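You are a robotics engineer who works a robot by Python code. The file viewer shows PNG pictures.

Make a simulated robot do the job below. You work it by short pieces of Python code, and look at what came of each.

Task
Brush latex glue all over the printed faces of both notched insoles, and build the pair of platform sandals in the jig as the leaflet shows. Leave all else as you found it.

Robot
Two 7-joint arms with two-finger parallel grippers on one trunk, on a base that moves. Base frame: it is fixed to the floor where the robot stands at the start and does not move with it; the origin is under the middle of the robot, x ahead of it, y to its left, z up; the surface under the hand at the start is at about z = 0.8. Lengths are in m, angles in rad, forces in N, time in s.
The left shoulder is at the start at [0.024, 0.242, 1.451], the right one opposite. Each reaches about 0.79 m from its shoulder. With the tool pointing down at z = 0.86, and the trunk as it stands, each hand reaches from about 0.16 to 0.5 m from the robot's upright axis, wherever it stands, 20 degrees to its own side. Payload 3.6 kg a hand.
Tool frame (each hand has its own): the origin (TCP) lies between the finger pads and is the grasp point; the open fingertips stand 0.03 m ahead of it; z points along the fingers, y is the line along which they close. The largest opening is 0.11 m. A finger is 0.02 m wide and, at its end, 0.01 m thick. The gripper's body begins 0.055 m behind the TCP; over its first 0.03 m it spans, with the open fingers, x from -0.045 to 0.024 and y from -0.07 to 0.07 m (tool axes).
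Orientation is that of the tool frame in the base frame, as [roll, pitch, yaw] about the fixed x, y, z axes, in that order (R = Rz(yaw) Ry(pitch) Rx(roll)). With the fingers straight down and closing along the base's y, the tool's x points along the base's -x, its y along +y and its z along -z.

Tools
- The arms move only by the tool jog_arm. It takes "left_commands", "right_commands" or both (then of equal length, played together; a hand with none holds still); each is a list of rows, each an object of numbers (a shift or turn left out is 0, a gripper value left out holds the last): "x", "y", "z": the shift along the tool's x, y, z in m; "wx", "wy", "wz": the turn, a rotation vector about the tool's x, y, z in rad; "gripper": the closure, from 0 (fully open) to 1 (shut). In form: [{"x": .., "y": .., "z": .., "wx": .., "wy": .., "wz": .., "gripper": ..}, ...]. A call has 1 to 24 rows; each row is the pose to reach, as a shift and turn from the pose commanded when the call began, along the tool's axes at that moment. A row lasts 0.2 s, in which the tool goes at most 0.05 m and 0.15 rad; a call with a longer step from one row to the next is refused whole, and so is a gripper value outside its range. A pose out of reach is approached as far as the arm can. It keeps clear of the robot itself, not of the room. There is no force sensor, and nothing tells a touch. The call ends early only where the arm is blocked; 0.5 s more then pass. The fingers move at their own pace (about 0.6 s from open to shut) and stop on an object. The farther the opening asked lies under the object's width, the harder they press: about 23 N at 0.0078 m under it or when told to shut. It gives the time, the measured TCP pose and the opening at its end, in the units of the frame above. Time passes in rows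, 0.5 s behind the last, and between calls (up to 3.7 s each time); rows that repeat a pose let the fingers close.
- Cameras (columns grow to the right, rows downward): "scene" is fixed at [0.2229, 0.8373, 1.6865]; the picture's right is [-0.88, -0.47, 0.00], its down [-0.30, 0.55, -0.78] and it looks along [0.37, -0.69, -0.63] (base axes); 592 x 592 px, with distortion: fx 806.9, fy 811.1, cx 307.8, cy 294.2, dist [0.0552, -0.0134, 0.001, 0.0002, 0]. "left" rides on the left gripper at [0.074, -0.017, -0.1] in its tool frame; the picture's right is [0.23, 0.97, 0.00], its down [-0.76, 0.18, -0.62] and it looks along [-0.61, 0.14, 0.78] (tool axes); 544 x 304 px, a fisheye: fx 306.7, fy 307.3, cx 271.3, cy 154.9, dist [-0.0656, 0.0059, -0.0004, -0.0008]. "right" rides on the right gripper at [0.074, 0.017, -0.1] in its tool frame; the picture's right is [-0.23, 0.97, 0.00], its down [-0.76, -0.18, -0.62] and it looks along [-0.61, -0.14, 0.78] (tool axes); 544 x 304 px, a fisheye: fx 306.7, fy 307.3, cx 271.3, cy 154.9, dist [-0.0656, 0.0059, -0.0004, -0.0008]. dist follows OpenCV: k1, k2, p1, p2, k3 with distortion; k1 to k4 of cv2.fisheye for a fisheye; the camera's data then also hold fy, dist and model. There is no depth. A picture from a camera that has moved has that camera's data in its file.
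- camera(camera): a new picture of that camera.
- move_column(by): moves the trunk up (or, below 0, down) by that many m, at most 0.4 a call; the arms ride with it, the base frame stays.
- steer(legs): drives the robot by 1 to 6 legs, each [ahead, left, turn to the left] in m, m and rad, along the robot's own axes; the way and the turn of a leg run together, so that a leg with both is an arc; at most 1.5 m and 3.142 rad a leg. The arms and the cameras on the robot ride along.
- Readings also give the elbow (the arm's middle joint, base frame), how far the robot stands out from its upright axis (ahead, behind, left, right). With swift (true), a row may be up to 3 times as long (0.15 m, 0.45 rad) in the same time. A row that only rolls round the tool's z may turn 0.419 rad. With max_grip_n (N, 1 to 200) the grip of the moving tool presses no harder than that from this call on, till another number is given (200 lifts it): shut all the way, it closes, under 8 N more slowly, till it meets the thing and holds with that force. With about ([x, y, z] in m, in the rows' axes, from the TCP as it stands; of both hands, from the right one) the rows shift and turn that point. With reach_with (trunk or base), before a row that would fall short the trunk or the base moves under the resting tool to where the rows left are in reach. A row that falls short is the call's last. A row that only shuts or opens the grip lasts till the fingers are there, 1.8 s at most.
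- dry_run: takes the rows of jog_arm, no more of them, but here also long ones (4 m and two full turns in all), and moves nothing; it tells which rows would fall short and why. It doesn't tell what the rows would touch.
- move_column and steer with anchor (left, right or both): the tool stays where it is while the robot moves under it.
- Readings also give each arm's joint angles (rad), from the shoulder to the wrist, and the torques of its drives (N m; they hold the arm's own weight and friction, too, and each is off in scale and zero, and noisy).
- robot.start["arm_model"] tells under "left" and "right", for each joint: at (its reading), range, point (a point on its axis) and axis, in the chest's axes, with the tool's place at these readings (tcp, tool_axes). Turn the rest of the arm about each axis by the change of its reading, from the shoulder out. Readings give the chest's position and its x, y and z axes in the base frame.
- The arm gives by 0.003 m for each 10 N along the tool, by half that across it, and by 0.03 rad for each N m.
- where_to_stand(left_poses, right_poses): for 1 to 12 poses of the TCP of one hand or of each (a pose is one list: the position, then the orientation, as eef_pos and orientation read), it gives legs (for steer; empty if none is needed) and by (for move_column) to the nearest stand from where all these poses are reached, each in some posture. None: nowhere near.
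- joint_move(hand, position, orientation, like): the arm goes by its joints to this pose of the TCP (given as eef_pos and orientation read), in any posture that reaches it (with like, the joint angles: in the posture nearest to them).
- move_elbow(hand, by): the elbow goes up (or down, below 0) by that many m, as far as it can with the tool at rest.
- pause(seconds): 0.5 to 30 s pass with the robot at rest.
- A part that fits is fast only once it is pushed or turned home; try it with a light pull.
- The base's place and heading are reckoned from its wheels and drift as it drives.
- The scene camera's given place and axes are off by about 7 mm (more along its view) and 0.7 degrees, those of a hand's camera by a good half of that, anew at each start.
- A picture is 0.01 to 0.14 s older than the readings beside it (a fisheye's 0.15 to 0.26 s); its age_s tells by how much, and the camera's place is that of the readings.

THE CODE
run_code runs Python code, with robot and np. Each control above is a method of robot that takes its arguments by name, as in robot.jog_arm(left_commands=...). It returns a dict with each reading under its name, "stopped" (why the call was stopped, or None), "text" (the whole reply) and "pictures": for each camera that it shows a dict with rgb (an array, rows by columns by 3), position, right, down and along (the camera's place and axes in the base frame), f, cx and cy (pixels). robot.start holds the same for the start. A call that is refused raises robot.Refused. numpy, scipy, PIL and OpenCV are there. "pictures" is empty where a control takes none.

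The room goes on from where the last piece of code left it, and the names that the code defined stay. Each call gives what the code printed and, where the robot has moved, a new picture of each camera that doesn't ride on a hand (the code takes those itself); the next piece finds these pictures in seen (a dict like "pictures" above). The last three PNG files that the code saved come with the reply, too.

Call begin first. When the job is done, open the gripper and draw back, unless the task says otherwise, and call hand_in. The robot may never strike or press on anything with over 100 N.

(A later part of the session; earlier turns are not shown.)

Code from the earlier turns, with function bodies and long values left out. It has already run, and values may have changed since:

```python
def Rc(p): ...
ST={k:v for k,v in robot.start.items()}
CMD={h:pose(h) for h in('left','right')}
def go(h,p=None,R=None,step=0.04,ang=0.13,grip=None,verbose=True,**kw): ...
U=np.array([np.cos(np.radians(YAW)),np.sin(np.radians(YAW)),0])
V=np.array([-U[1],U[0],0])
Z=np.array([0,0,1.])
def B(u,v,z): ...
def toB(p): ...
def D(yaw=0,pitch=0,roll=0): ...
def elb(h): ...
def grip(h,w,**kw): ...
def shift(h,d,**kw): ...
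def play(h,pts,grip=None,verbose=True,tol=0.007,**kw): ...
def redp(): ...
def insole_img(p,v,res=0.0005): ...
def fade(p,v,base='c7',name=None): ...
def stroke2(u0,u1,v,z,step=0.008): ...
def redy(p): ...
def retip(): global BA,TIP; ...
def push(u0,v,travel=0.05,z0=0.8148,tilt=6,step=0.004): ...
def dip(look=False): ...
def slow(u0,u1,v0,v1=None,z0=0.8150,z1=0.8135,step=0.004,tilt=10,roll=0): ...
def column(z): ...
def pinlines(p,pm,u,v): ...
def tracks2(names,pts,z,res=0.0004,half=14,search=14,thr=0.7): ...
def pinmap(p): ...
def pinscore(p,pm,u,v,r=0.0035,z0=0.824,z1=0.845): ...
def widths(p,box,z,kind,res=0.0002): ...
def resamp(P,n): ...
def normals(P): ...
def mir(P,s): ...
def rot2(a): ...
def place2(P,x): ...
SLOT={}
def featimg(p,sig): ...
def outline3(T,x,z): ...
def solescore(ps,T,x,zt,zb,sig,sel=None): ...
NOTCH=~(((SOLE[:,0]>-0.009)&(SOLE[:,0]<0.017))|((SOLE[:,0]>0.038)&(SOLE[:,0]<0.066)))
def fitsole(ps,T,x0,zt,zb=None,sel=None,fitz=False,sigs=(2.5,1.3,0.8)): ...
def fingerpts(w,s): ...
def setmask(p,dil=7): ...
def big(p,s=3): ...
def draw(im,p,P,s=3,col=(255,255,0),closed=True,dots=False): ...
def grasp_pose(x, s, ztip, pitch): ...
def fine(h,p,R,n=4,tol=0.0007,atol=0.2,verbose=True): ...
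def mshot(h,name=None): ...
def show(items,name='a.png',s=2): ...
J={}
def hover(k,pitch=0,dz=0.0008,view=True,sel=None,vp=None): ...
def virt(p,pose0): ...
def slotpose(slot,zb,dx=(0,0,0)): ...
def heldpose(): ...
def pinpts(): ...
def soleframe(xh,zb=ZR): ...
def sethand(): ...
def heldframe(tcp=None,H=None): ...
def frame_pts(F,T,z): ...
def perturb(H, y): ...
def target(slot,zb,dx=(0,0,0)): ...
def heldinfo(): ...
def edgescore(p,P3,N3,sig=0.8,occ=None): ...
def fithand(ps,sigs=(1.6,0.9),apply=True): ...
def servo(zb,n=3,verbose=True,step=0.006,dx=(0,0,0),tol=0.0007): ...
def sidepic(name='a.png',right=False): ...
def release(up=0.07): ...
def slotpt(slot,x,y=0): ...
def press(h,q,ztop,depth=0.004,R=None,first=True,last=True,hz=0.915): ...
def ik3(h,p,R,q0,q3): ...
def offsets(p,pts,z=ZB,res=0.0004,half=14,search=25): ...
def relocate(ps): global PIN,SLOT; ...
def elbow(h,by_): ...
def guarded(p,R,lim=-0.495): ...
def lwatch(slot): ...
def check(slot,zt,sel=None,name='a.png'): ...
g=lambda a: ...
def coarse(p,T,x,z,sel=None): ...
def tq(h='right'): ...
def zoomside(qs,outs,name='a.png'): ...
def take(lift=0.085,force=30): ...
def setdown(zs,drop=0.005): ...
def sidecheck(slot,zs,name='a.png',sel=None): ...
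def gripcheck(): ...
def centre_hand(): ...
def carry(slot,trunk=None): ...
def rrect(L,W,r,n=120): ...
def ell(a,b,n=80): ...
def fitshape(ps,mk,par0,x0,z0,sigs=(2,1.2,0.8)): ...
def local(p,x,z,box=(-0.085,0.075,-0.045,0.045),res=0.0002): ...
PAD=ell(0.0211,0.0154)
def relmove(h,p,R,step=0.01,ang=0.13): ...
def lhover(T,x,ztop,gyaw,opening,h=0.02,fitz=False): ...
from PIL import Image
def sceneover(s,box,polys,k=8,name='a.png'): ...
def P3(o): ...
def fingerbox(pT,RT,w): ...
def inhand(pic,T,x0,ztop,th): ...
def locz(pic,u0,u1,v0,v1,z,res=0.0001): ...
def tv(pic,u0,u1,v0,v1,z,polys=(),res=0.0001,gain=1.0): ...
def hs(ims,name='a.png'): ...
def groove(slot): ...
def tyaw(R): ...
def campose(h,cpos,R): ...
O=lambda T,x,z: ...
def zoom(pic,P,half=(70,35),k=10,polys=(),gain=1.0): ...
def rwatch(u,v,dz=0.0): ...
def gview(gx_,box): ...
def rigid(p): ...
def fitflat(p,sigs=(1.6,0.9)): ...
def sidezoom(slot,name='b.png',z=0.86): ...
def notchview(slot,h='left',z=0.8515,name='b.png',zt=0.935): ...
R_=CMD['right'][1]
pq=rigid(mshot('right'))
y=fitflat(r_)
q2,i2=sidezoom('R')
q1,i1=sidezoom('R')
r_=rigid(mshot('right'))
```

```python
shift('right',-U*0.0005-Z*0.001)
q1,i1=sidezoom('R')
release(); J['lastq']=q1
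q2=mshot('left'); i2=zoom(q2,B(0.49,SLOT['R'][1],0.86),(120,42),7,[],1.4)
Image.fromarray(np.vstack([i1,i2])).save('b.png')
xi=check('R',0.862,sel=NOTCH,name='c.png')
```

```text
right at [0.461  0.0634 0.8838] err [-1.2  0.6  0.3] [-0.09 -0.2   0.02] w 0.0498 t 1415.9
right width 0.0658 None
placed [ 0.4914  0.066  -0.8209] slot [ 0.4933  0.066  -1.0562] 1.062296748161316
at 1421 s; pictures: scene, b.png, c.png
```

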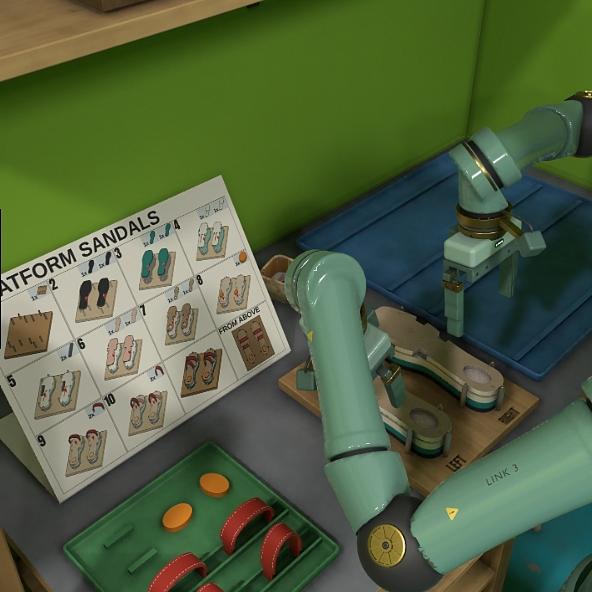

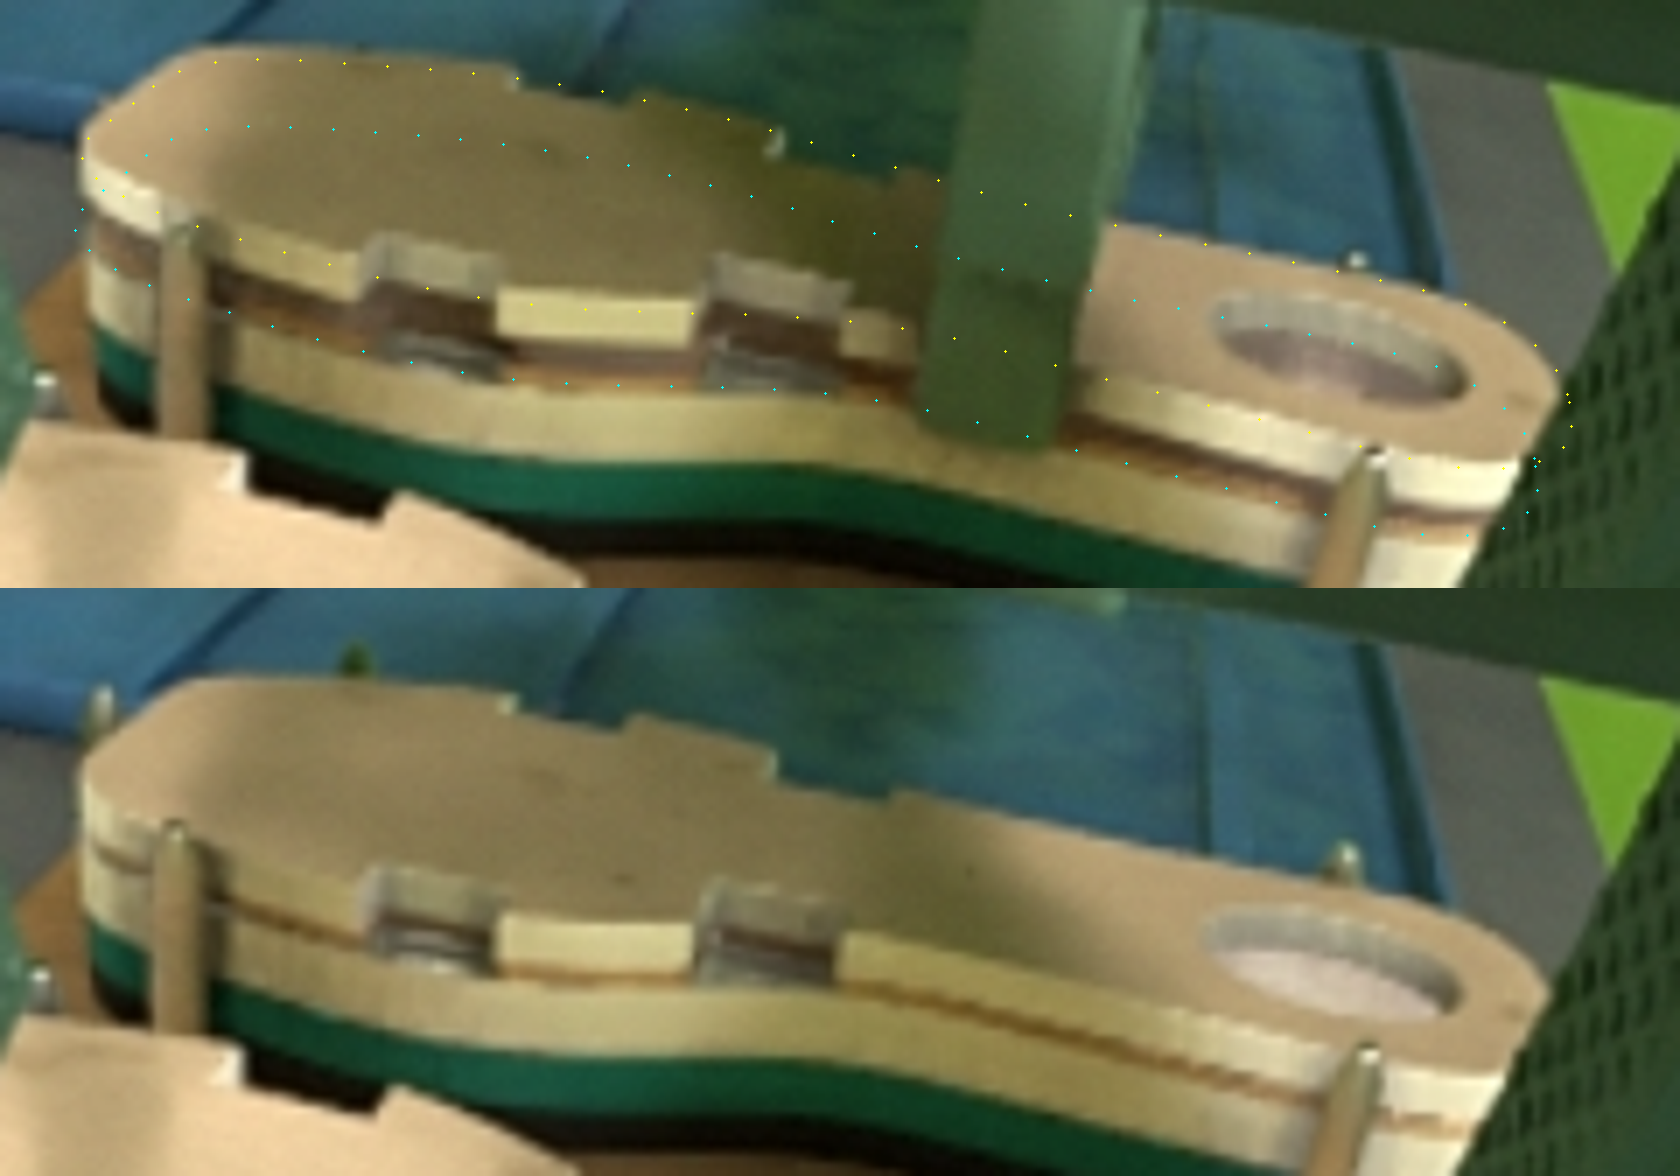

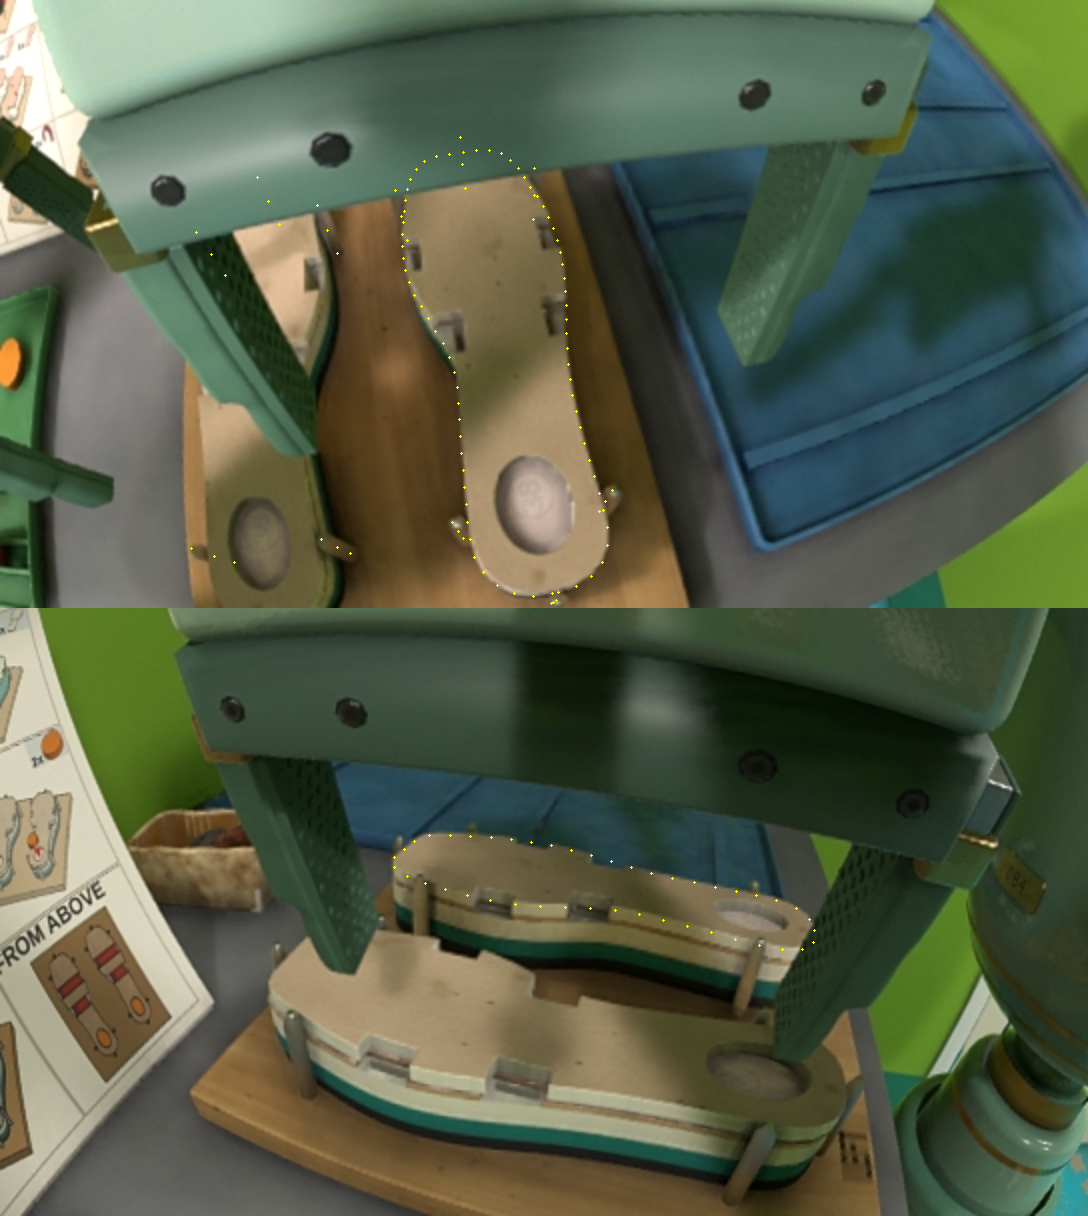

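```python
guarded(B(0.50,-0.20,0.99),D(10,0))
go('left',B(0.52,0.20,0.96),D(-20,0),verbose=False)
nvR=notchview('R')
```

```text
at 1431 s; pictures: scene, b.png
```

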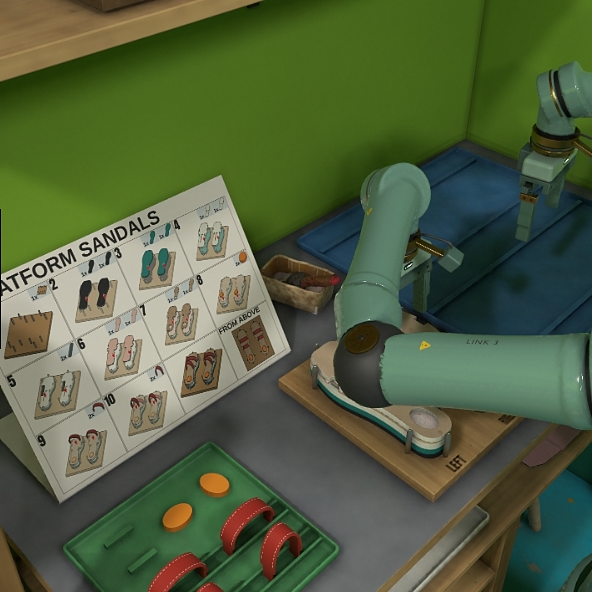

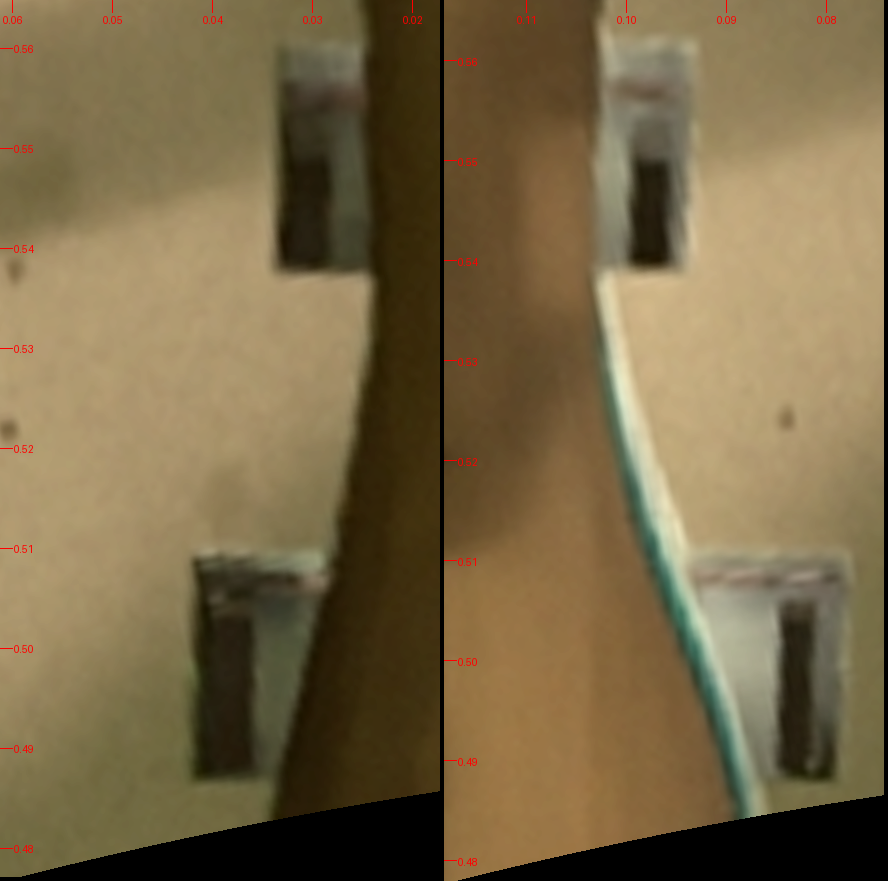

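```python
pts=[slotpt('R',0.085,0.0),slotpt('R',0.028,0.002),slotpt('R',-0.038,0.002)]
for i,q_ in enumerate(pts):
    press('left',q_,0.862,depth=0.006,first=(i==0),last=(i==len(pts)-1),hz=0.92)
grip('left',0.10)
HOLE={}
hp={}
for sl in ('R','L'):
    c=slotpt(sl,-0.083,0)
    go('left',B(c[0]+0.012,c[1],0.925),D(0,0),verbose=False); hp[sl]=mshot('left')
    print(sl,c)
hs([tv(hp[sl],0.375,0.445,slotpt(sl,-0.083,0)[1]-0.035,slotpt(sl,-0.083,0)[1]+0.035,0.862,res=0.0001,gain=1.2) for sl in ('L','R')],'b.png')
```

```text
press: tip z 0.8625 expected 0.862 give mm 6.5
press: tip z 0.8613 expected 0.862 give mm 5.3
press: tip z 0.8615 expected 0.862 give mm 5.5
left width 0.1005 None
R [0.4104 0.0675]
L [0.4123 0.1904]
at 1450 s; pictures: scene, b.png
```

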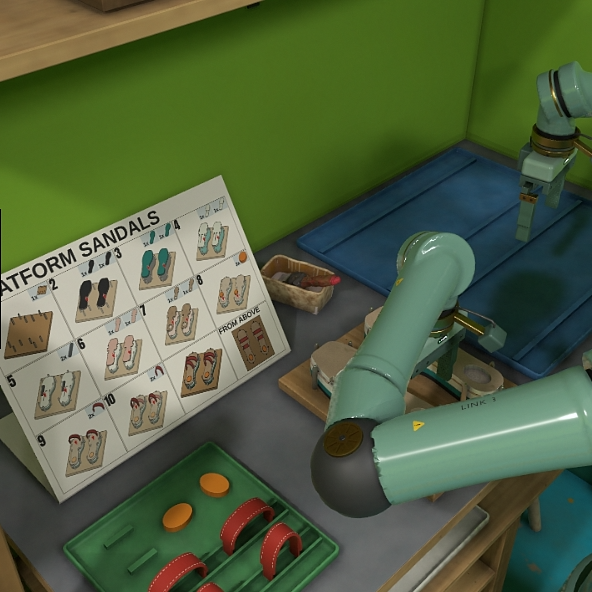

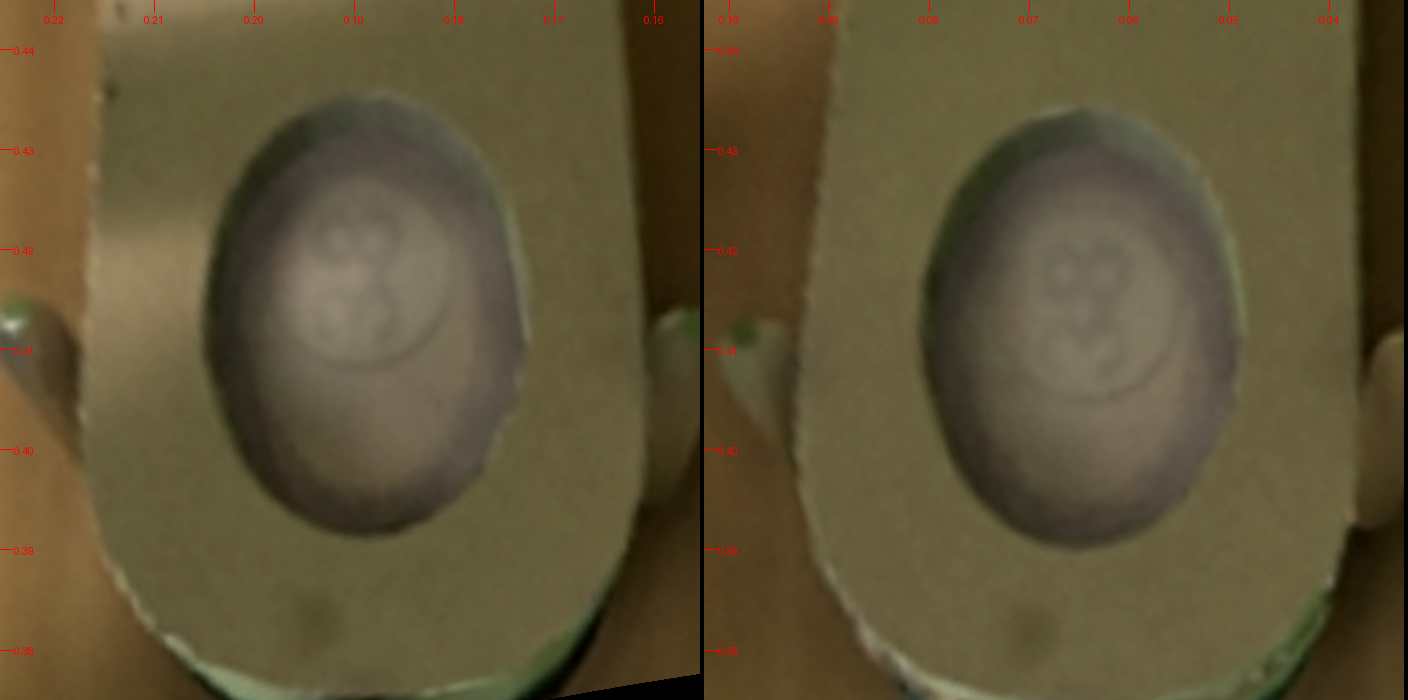

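```python
HOLE={'L':np.array([0.4136,0.1890,-1.1]),'R':np.array([0.4123,0.0648,-0.9])}
def fuse(p):
    q=rigid(p);q['position']=(q['position']+p['position'])/2
    for k in('right','down','along'): q[k]=(np.array(q[k])+np.array(p[k]))/2
    return q
def fshot(h): return fuse(mshot(h))
go('left',B(0.48,0.30,0.95),D(0,0),verbose=False)
column(1.15)
grip('left',0.05)
go('left',B(0.565,0.44,0.93),D(15,0),verbose=False)
go('left',B(0.565,0.44,0.875),D(15,0),verbose=False); a1=fshot('left')
go('left',B(0.565,0.47,0.885),D(94,0),verbose=False); a2=fshot('left')
go('left',B(0.559,0.506,0.87),D(94,0),verbose=False); a3=fshot('left')
print(PAD.max(0)*2)
for x0 in ((0.5589,0.5059,94),(0.5648,0.4387,15)):
    for ps in ([a1],[a2],[a3]): print(fitsole(ps,PAD,x0,0.813))
    print('joint',fitsole([a1,a2,a3],PAD,x0,0.813,fitz=True))
show([(a,[O(PAD,(0.5589,0.5059,94),0.813),O(PAD,(0.5648,0.4387,15),0.813)]) for a in (a1,a2,a3)],'a.png',s=2)
```

```text
left width 0.0501 None
[0.0422 0.0308]
(array([ 0.5598,  0.5074, 93.4264]), np.float64(1.1085946559906006))
(array([ 0.5599,  0.5084, 93.438 ]), np.float64(1.9146833419799805))
(array([ 0.5593,  0.508 , 93.178 ]), np.float64(1.8676536083221436))
joint (array([ 0.5596,  0.5081, 93.1216,  0.8128]), np.float64(4.805930137634277))
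(array([ 0.5652,  0.4403, 16.5023]), np.float64(1.9200363159179688))
(array([ 0.5653,  0.4416, 16.6797]), np.float64(1.9606870412826538))
(array([ 0.5653,  0.4409, 15.1776]), np.float64(0.466103732585907))
joint (array([ 0.5652,  0.4409, 15.4763,  0.8133]), np.float64(4.001129150390625))
at 1460 s; pictures: scene, a.png
```

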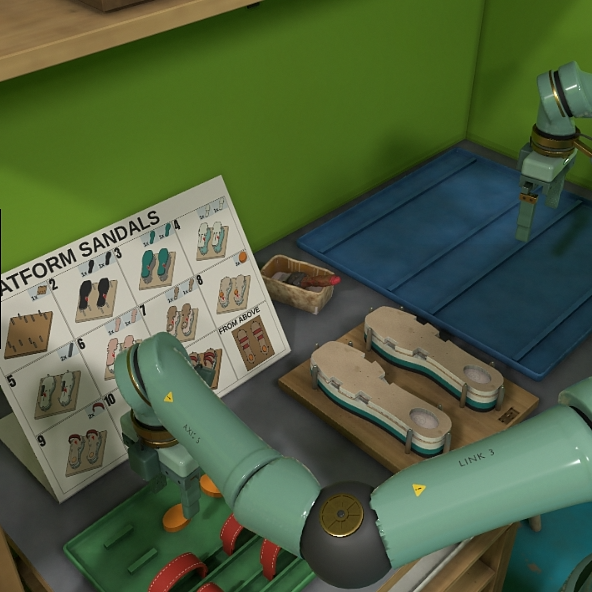

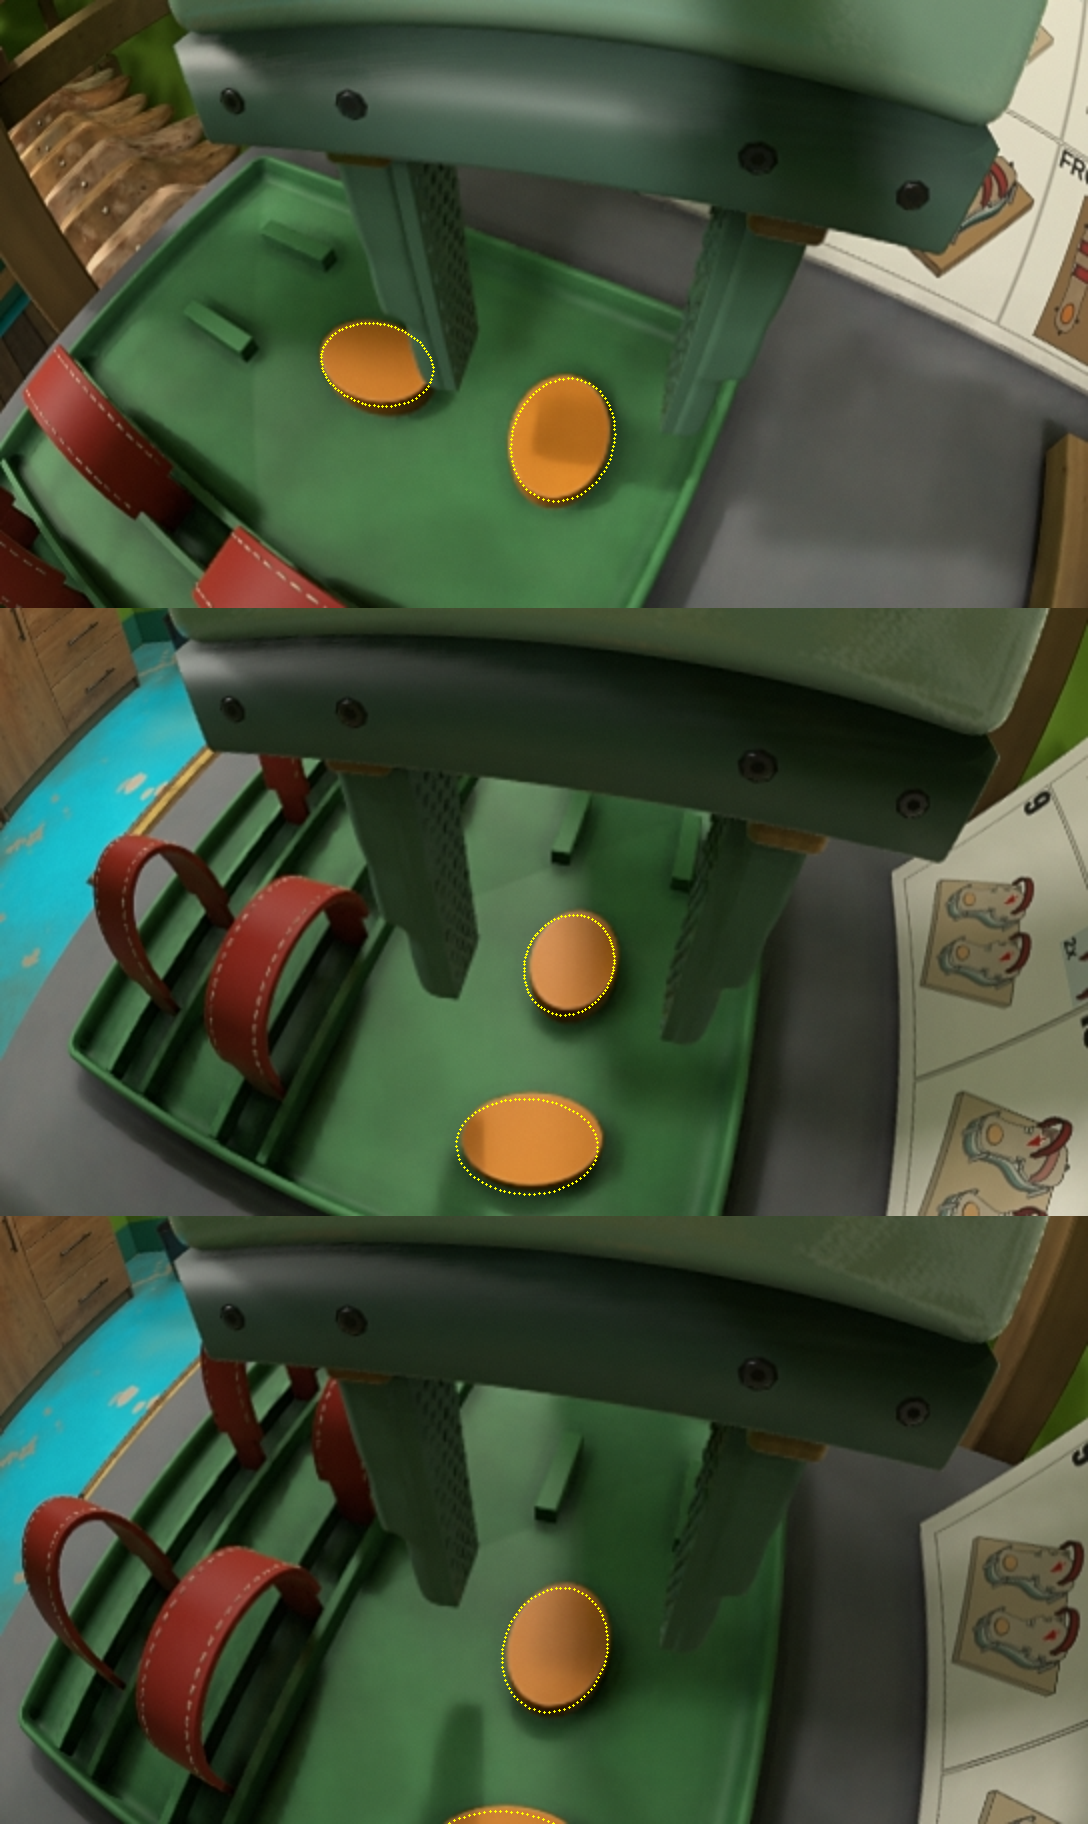

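```python
def padpick(x0,ztip=0.808):
    Rg=D(x0[2],0)
    grip('left',0.042)
    go('left',B(x0[0],x0[1],0.865),Rg,verbose=False)
    relmove('left',B(x0[0],x0[1],0.848),Rg); fine('left',B(x0[0],x0[1],0.848),Rg,n=2,verbose=False)
    a=rigid(mshot('left')); f,sc=fitsole([a],PAD,x0,0.813); print('near',f,sc)
    c=(np.array(x0)+f)/2
    relmove('left',B(c[0],c[1],ztip+0.03),D(c[2],0),step=0.005); fine('left',B(c[0],c[1],ztip+0.03),D(c[2],0),n=2,tol=0.0008,atol=0.5)
    w=grip('left',0.0,max_grip_n=20)
    g=rigid(mshot('left')); print('tip z',g['tcp'][0][2]-0.03, inhand(g,PAD,c,0.813,0.008))
    shift('left',Z*0.015,step=0.005,verbose=False)
    h_=rigid(mshot('left')); print(h_['width'])
    show([(g,[]),(h_,[])],'a.png',s=2)
    return g
gp=padpick((0.5596,0.5081,93.2))
```

```text
left width 0.0423 None
near [ 0.5591  0.5073 93.0733] 1.7100681066513062
left fine [0.5602 0.5061 0.8376] [ 0.8 -1.6 -0.4] [ 0.17 -0.02  0.03] 2
left width 0.0288 None
tip z 0.8073 (array([ 0.0005, -0.0001,  0.0243]), np.float64(0.7466364015429797), array([ 0.5586,  0.5074, 93.9145]), np.float64(1.109325647354126))
0.0288
at 1469 s; pictures: scene, a.png
```

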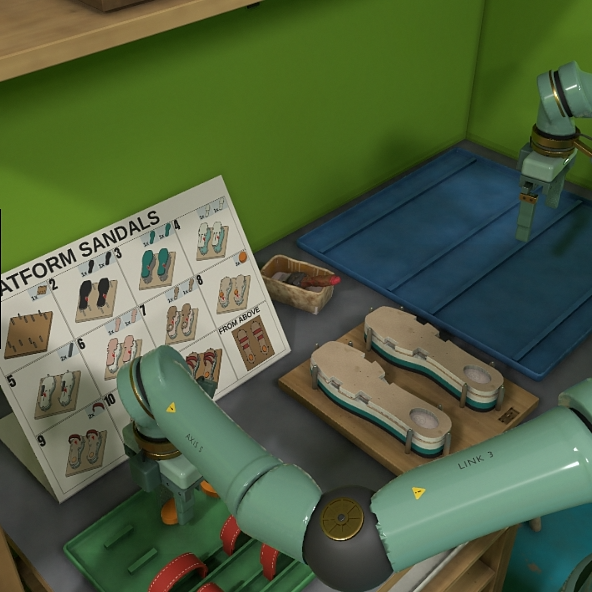

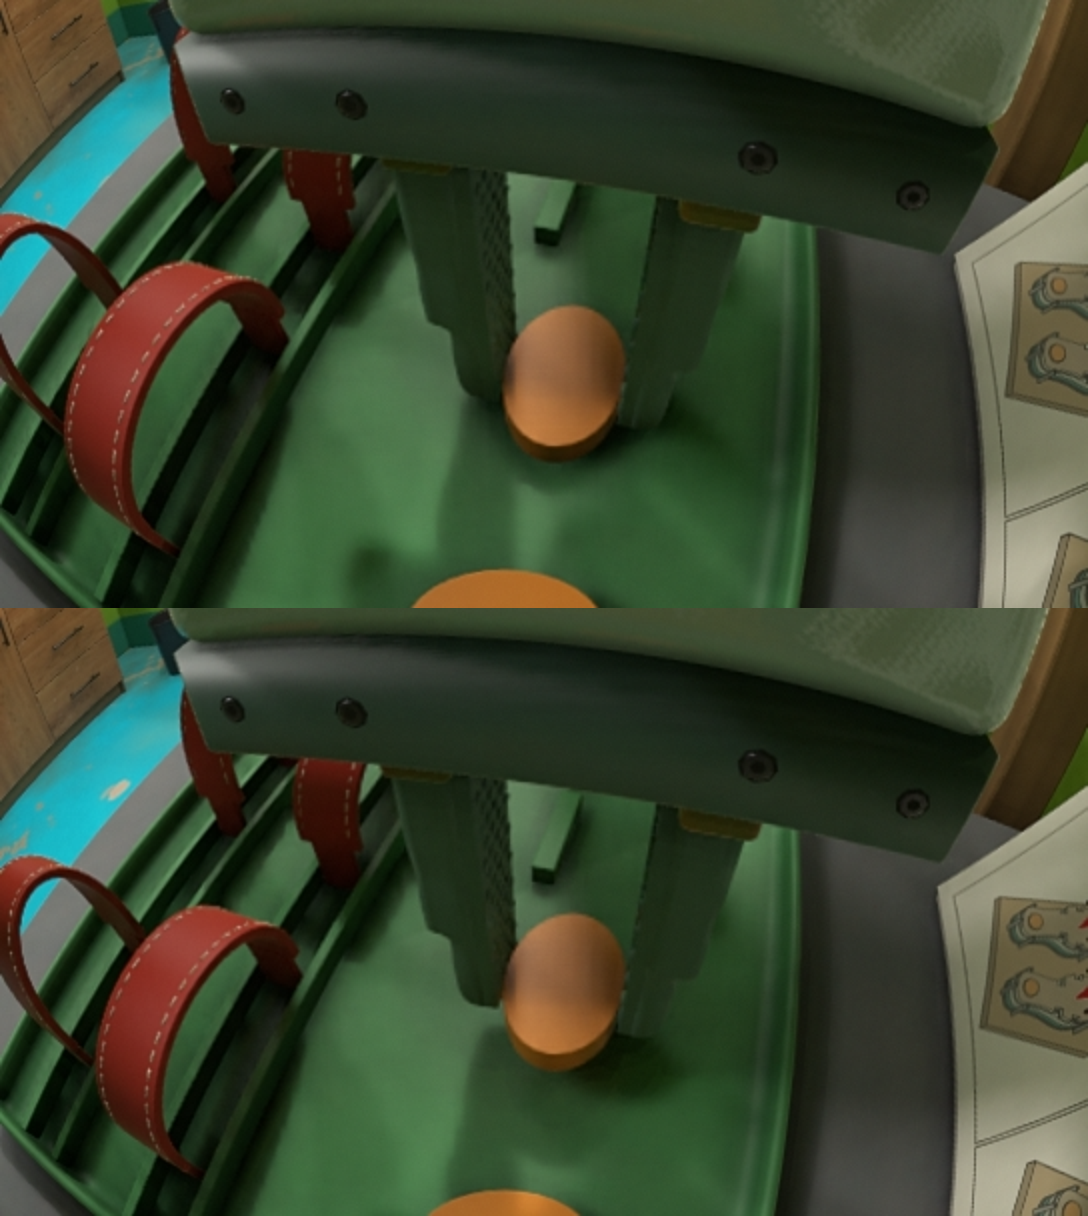

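```python
HE=ell(0.0443/2,0.0324/2) if ell(1,1).max()<1.01 and abs(ell(1,1).max()-1)<0.01 else ell(0.0443,0.0324)
print(HE.max(0))
def padcarry(sl,yaw0):
    pm=toB(CMD['left'][0]); hx=HOLE[sl]
    go('left',B(pm[0],pm[1],0.935),step=0.025,verbose=False)
    go('left',B(0.47,0.30,0.945),D(0,0),step=0.03,verbose=False)
    rwatch(hx[0]+0.015,hx[1]-0.005,dz=0.012)
    go('left',B(hx[0],hx[1],0.94),D(hx[2]-0.7,0),step=0.03,verbose=False)
    relmove('left',B(hx[0],hx[1],0.906),D(hx[2]-0.7,0)); fine('left',B(hx[0],hx[1],0.906),D(hx[2]-0.7,0),n=2,atol=0.5)
def padview(sl):
    hx=HOLE[sl]; a=fshot('left'); b=fshot('right'); tz=toB(a['tcp'][0]); print('tcp',tz,'cam',toB(a['position']))
    box=(hx[0]-0.033,hx[0]+0.037,hx[1]-0.03,hx[1]+0.03)
    hs([tv(a,*box,0.862,[place2(HE,hx)],gain=1.3),tv(a,*box,tz[2]-0.0245,[place2(HE,hx)],gain=1.3)],'a.png')
    Image.fromarray(zoom(b,B(hx[0],hx[1],0.868),(55,30),12,[O(HE,hx,0.862)],1.3)).save('b.png')
    return a,b
padcarry('L',93); a,b=padview('L')
```

```text
[0.0221 0.0162]
left fine [0.4129 0.1887 0.9065] [-0.7 -0.3  0.5] [-0.04 -0.06 -0.04] 2
tcp [0.413  0.1888 0.9066] cam [0.3325 0.1774 1.0122]
at 1483 s; pictures: scene, a.png, b.png
```

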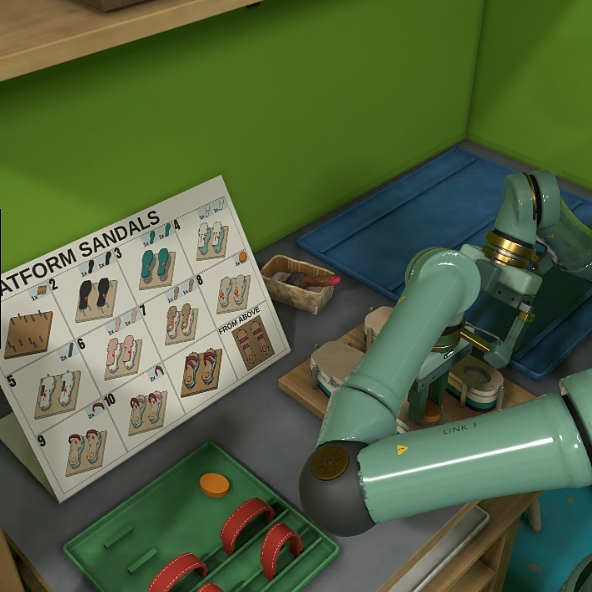

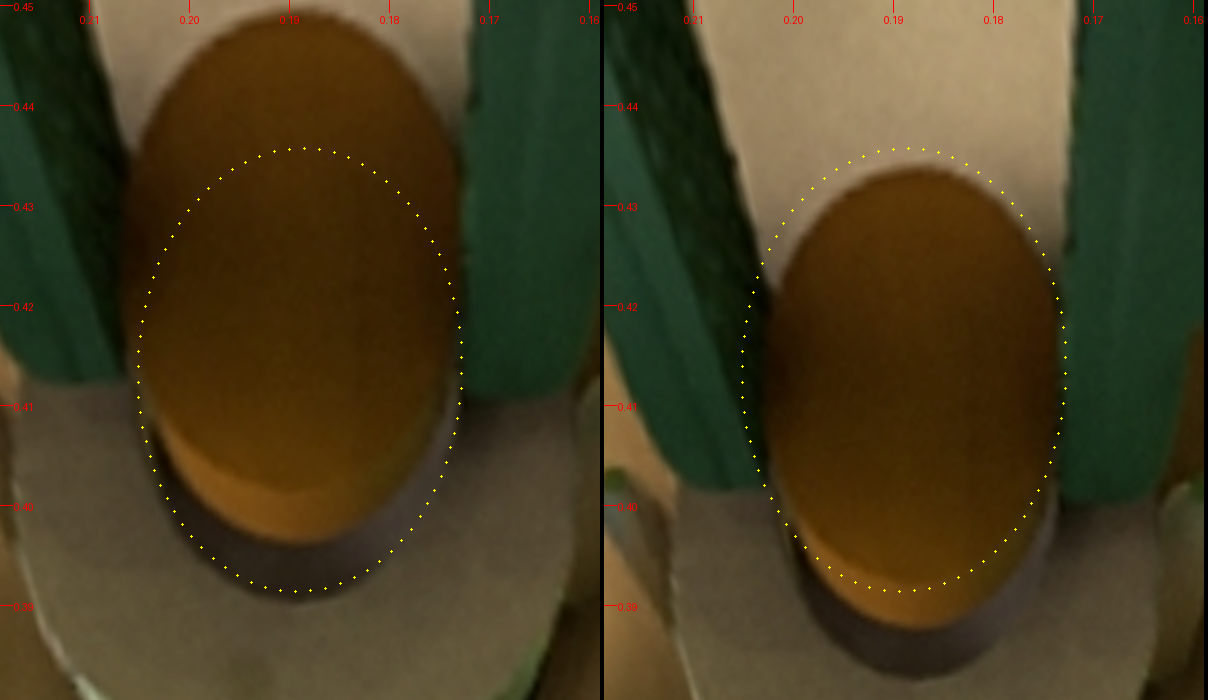

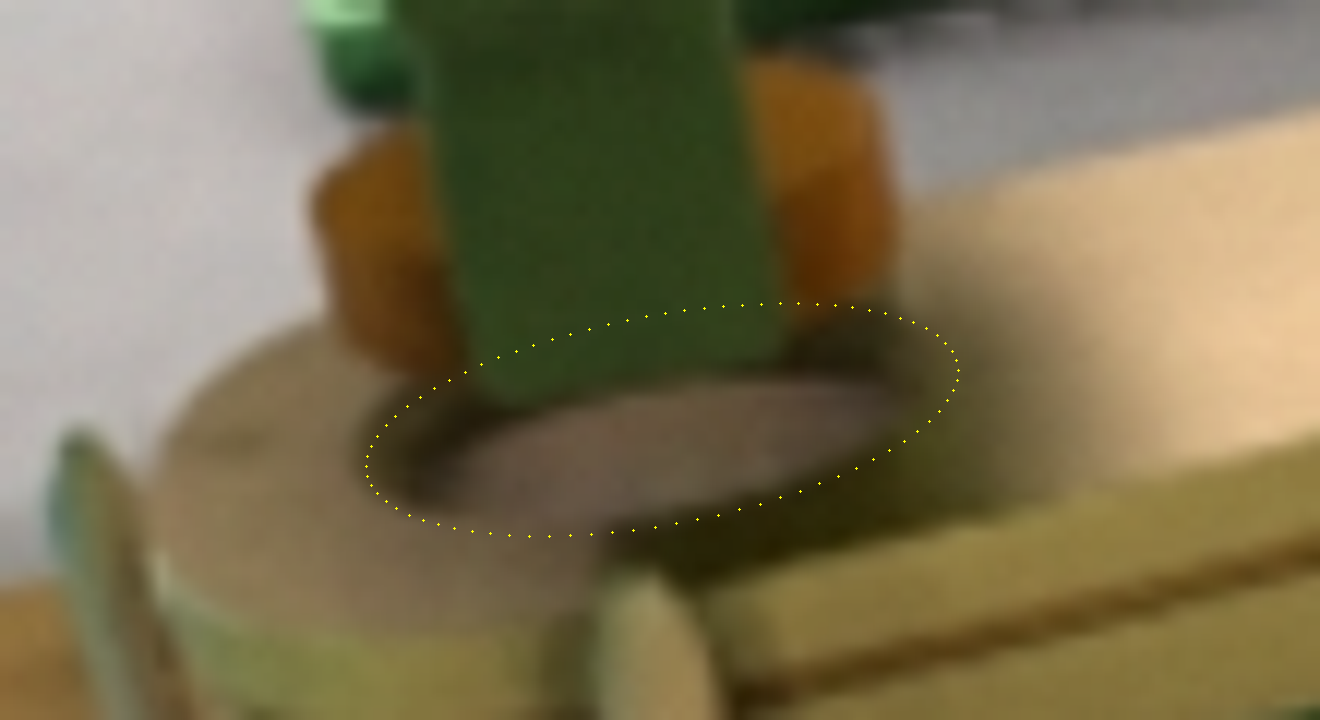

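```python
shift('left',-U*0.0005+V*0.0005-Z*0.009,step=0.004)
a,b=padview('L')
```

```text
left at [0.4134 0.1895 0.8974] err [ 0.4  0.2 -0.6] [-0.14 -0.05 -0.14] w 0.0288 t 1483.4
tcp [0.4134 0.1893 0.8977] cam [0.3324 0.1781 1.0035]
at 1484 s; pictures: scene, a.png, b.png
```

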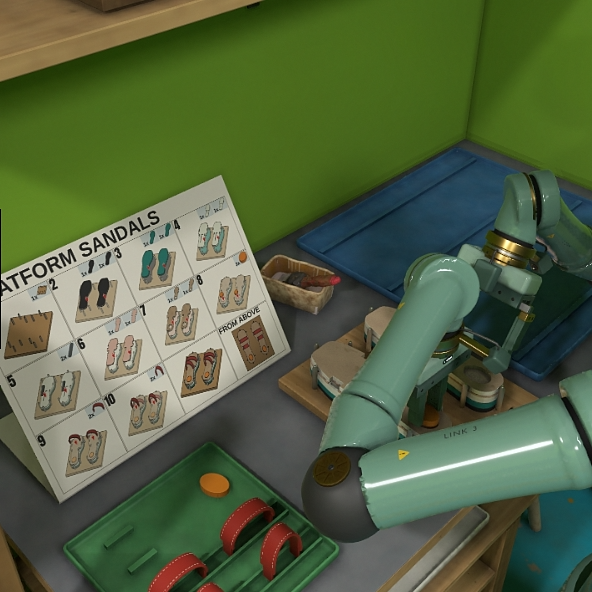

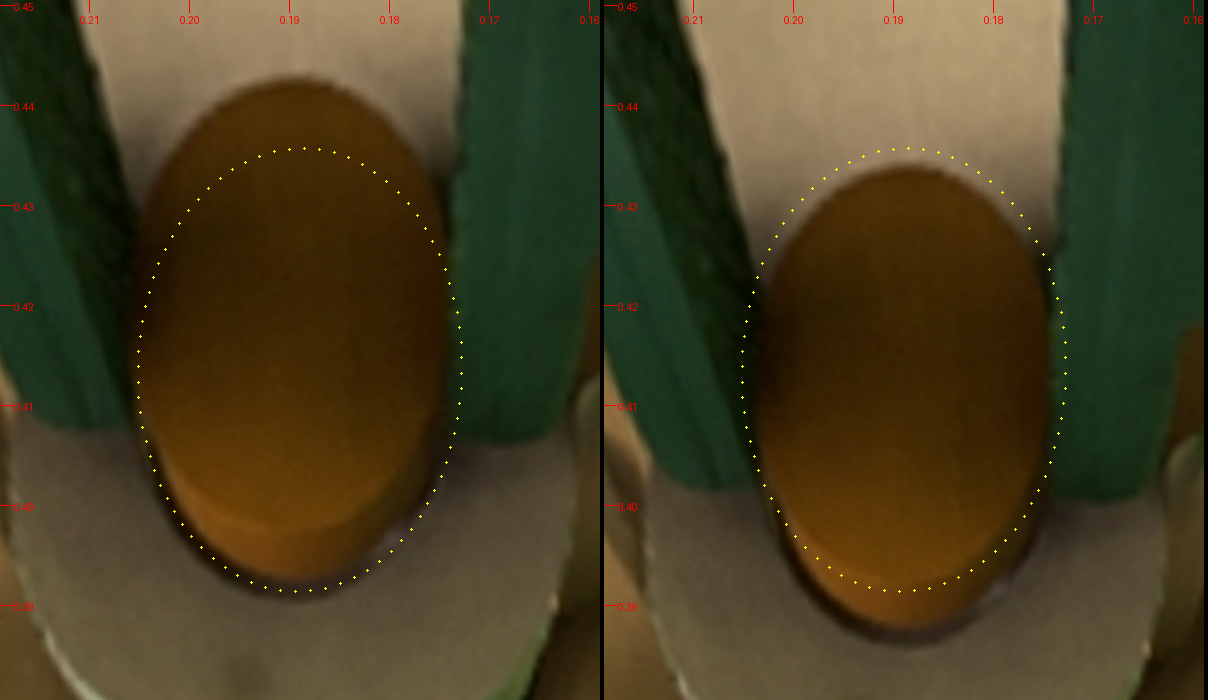

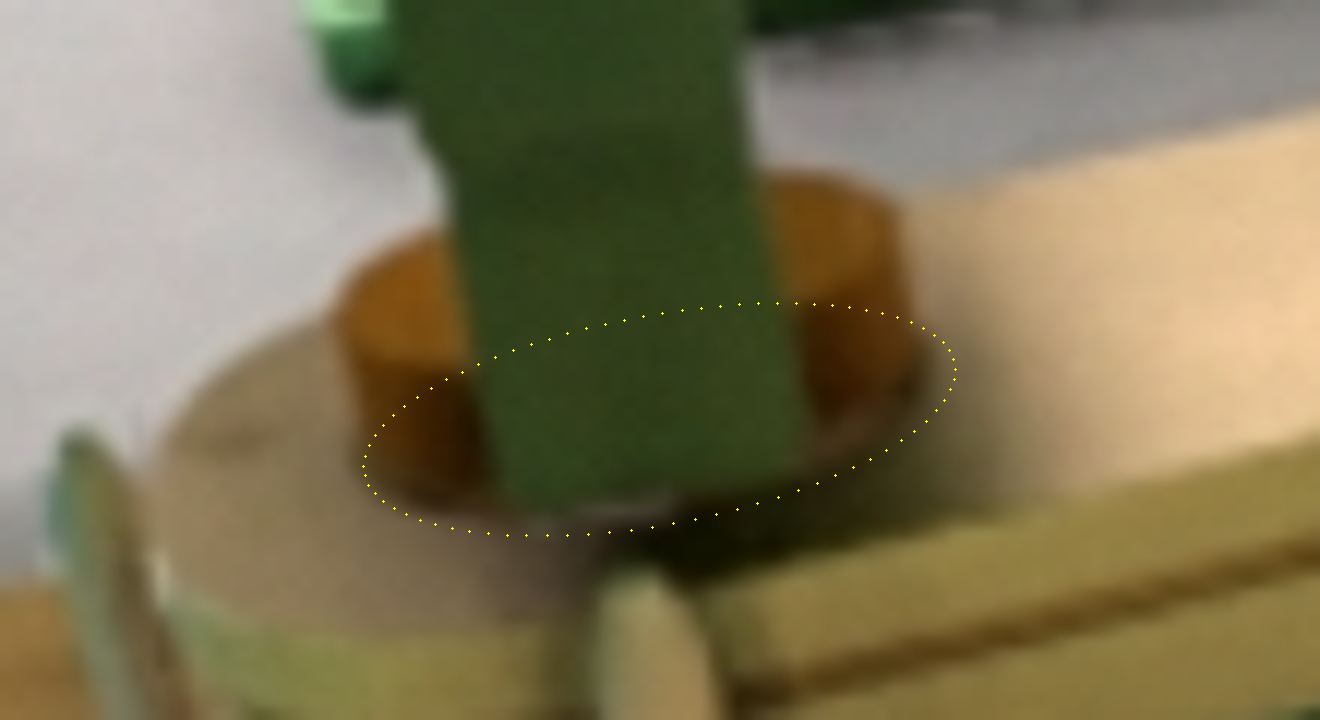

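```python
shift('left',-V*0.0002-Z*0.005,step=0.002)
b1=fshot('right'); a1=fshot('left')
grip('left',0.036)
shift('left',Z*0.025,step=0.008)
a,b=padview('L')
hx=HOLE['L']
Image.fromarray(np.vstack([zoom(x_,B(hx[0],hx[1],0.868),(55,25),12,[],1.3) for x_ in (b1,b)])).save('b.png')
```

```text
left at [0.4143 0.1899 0.8922] err [ 1.3  0.8 -0.8] [-0.18 -0.16 -0.14] w 0.0288 t 1485.3
left width 0.036 None
left at [0.4122 0.1892 0.918 ] err [-0.9  0.1  0. ] [-0.14 -0.05 -0.14] w 0.036 t 1488.2
tcp [0.4125 0.1893 0.9179] cam [0.3315 0.178  1.0231]
at 1489 s; pictures: scene, a.png, b.png
```

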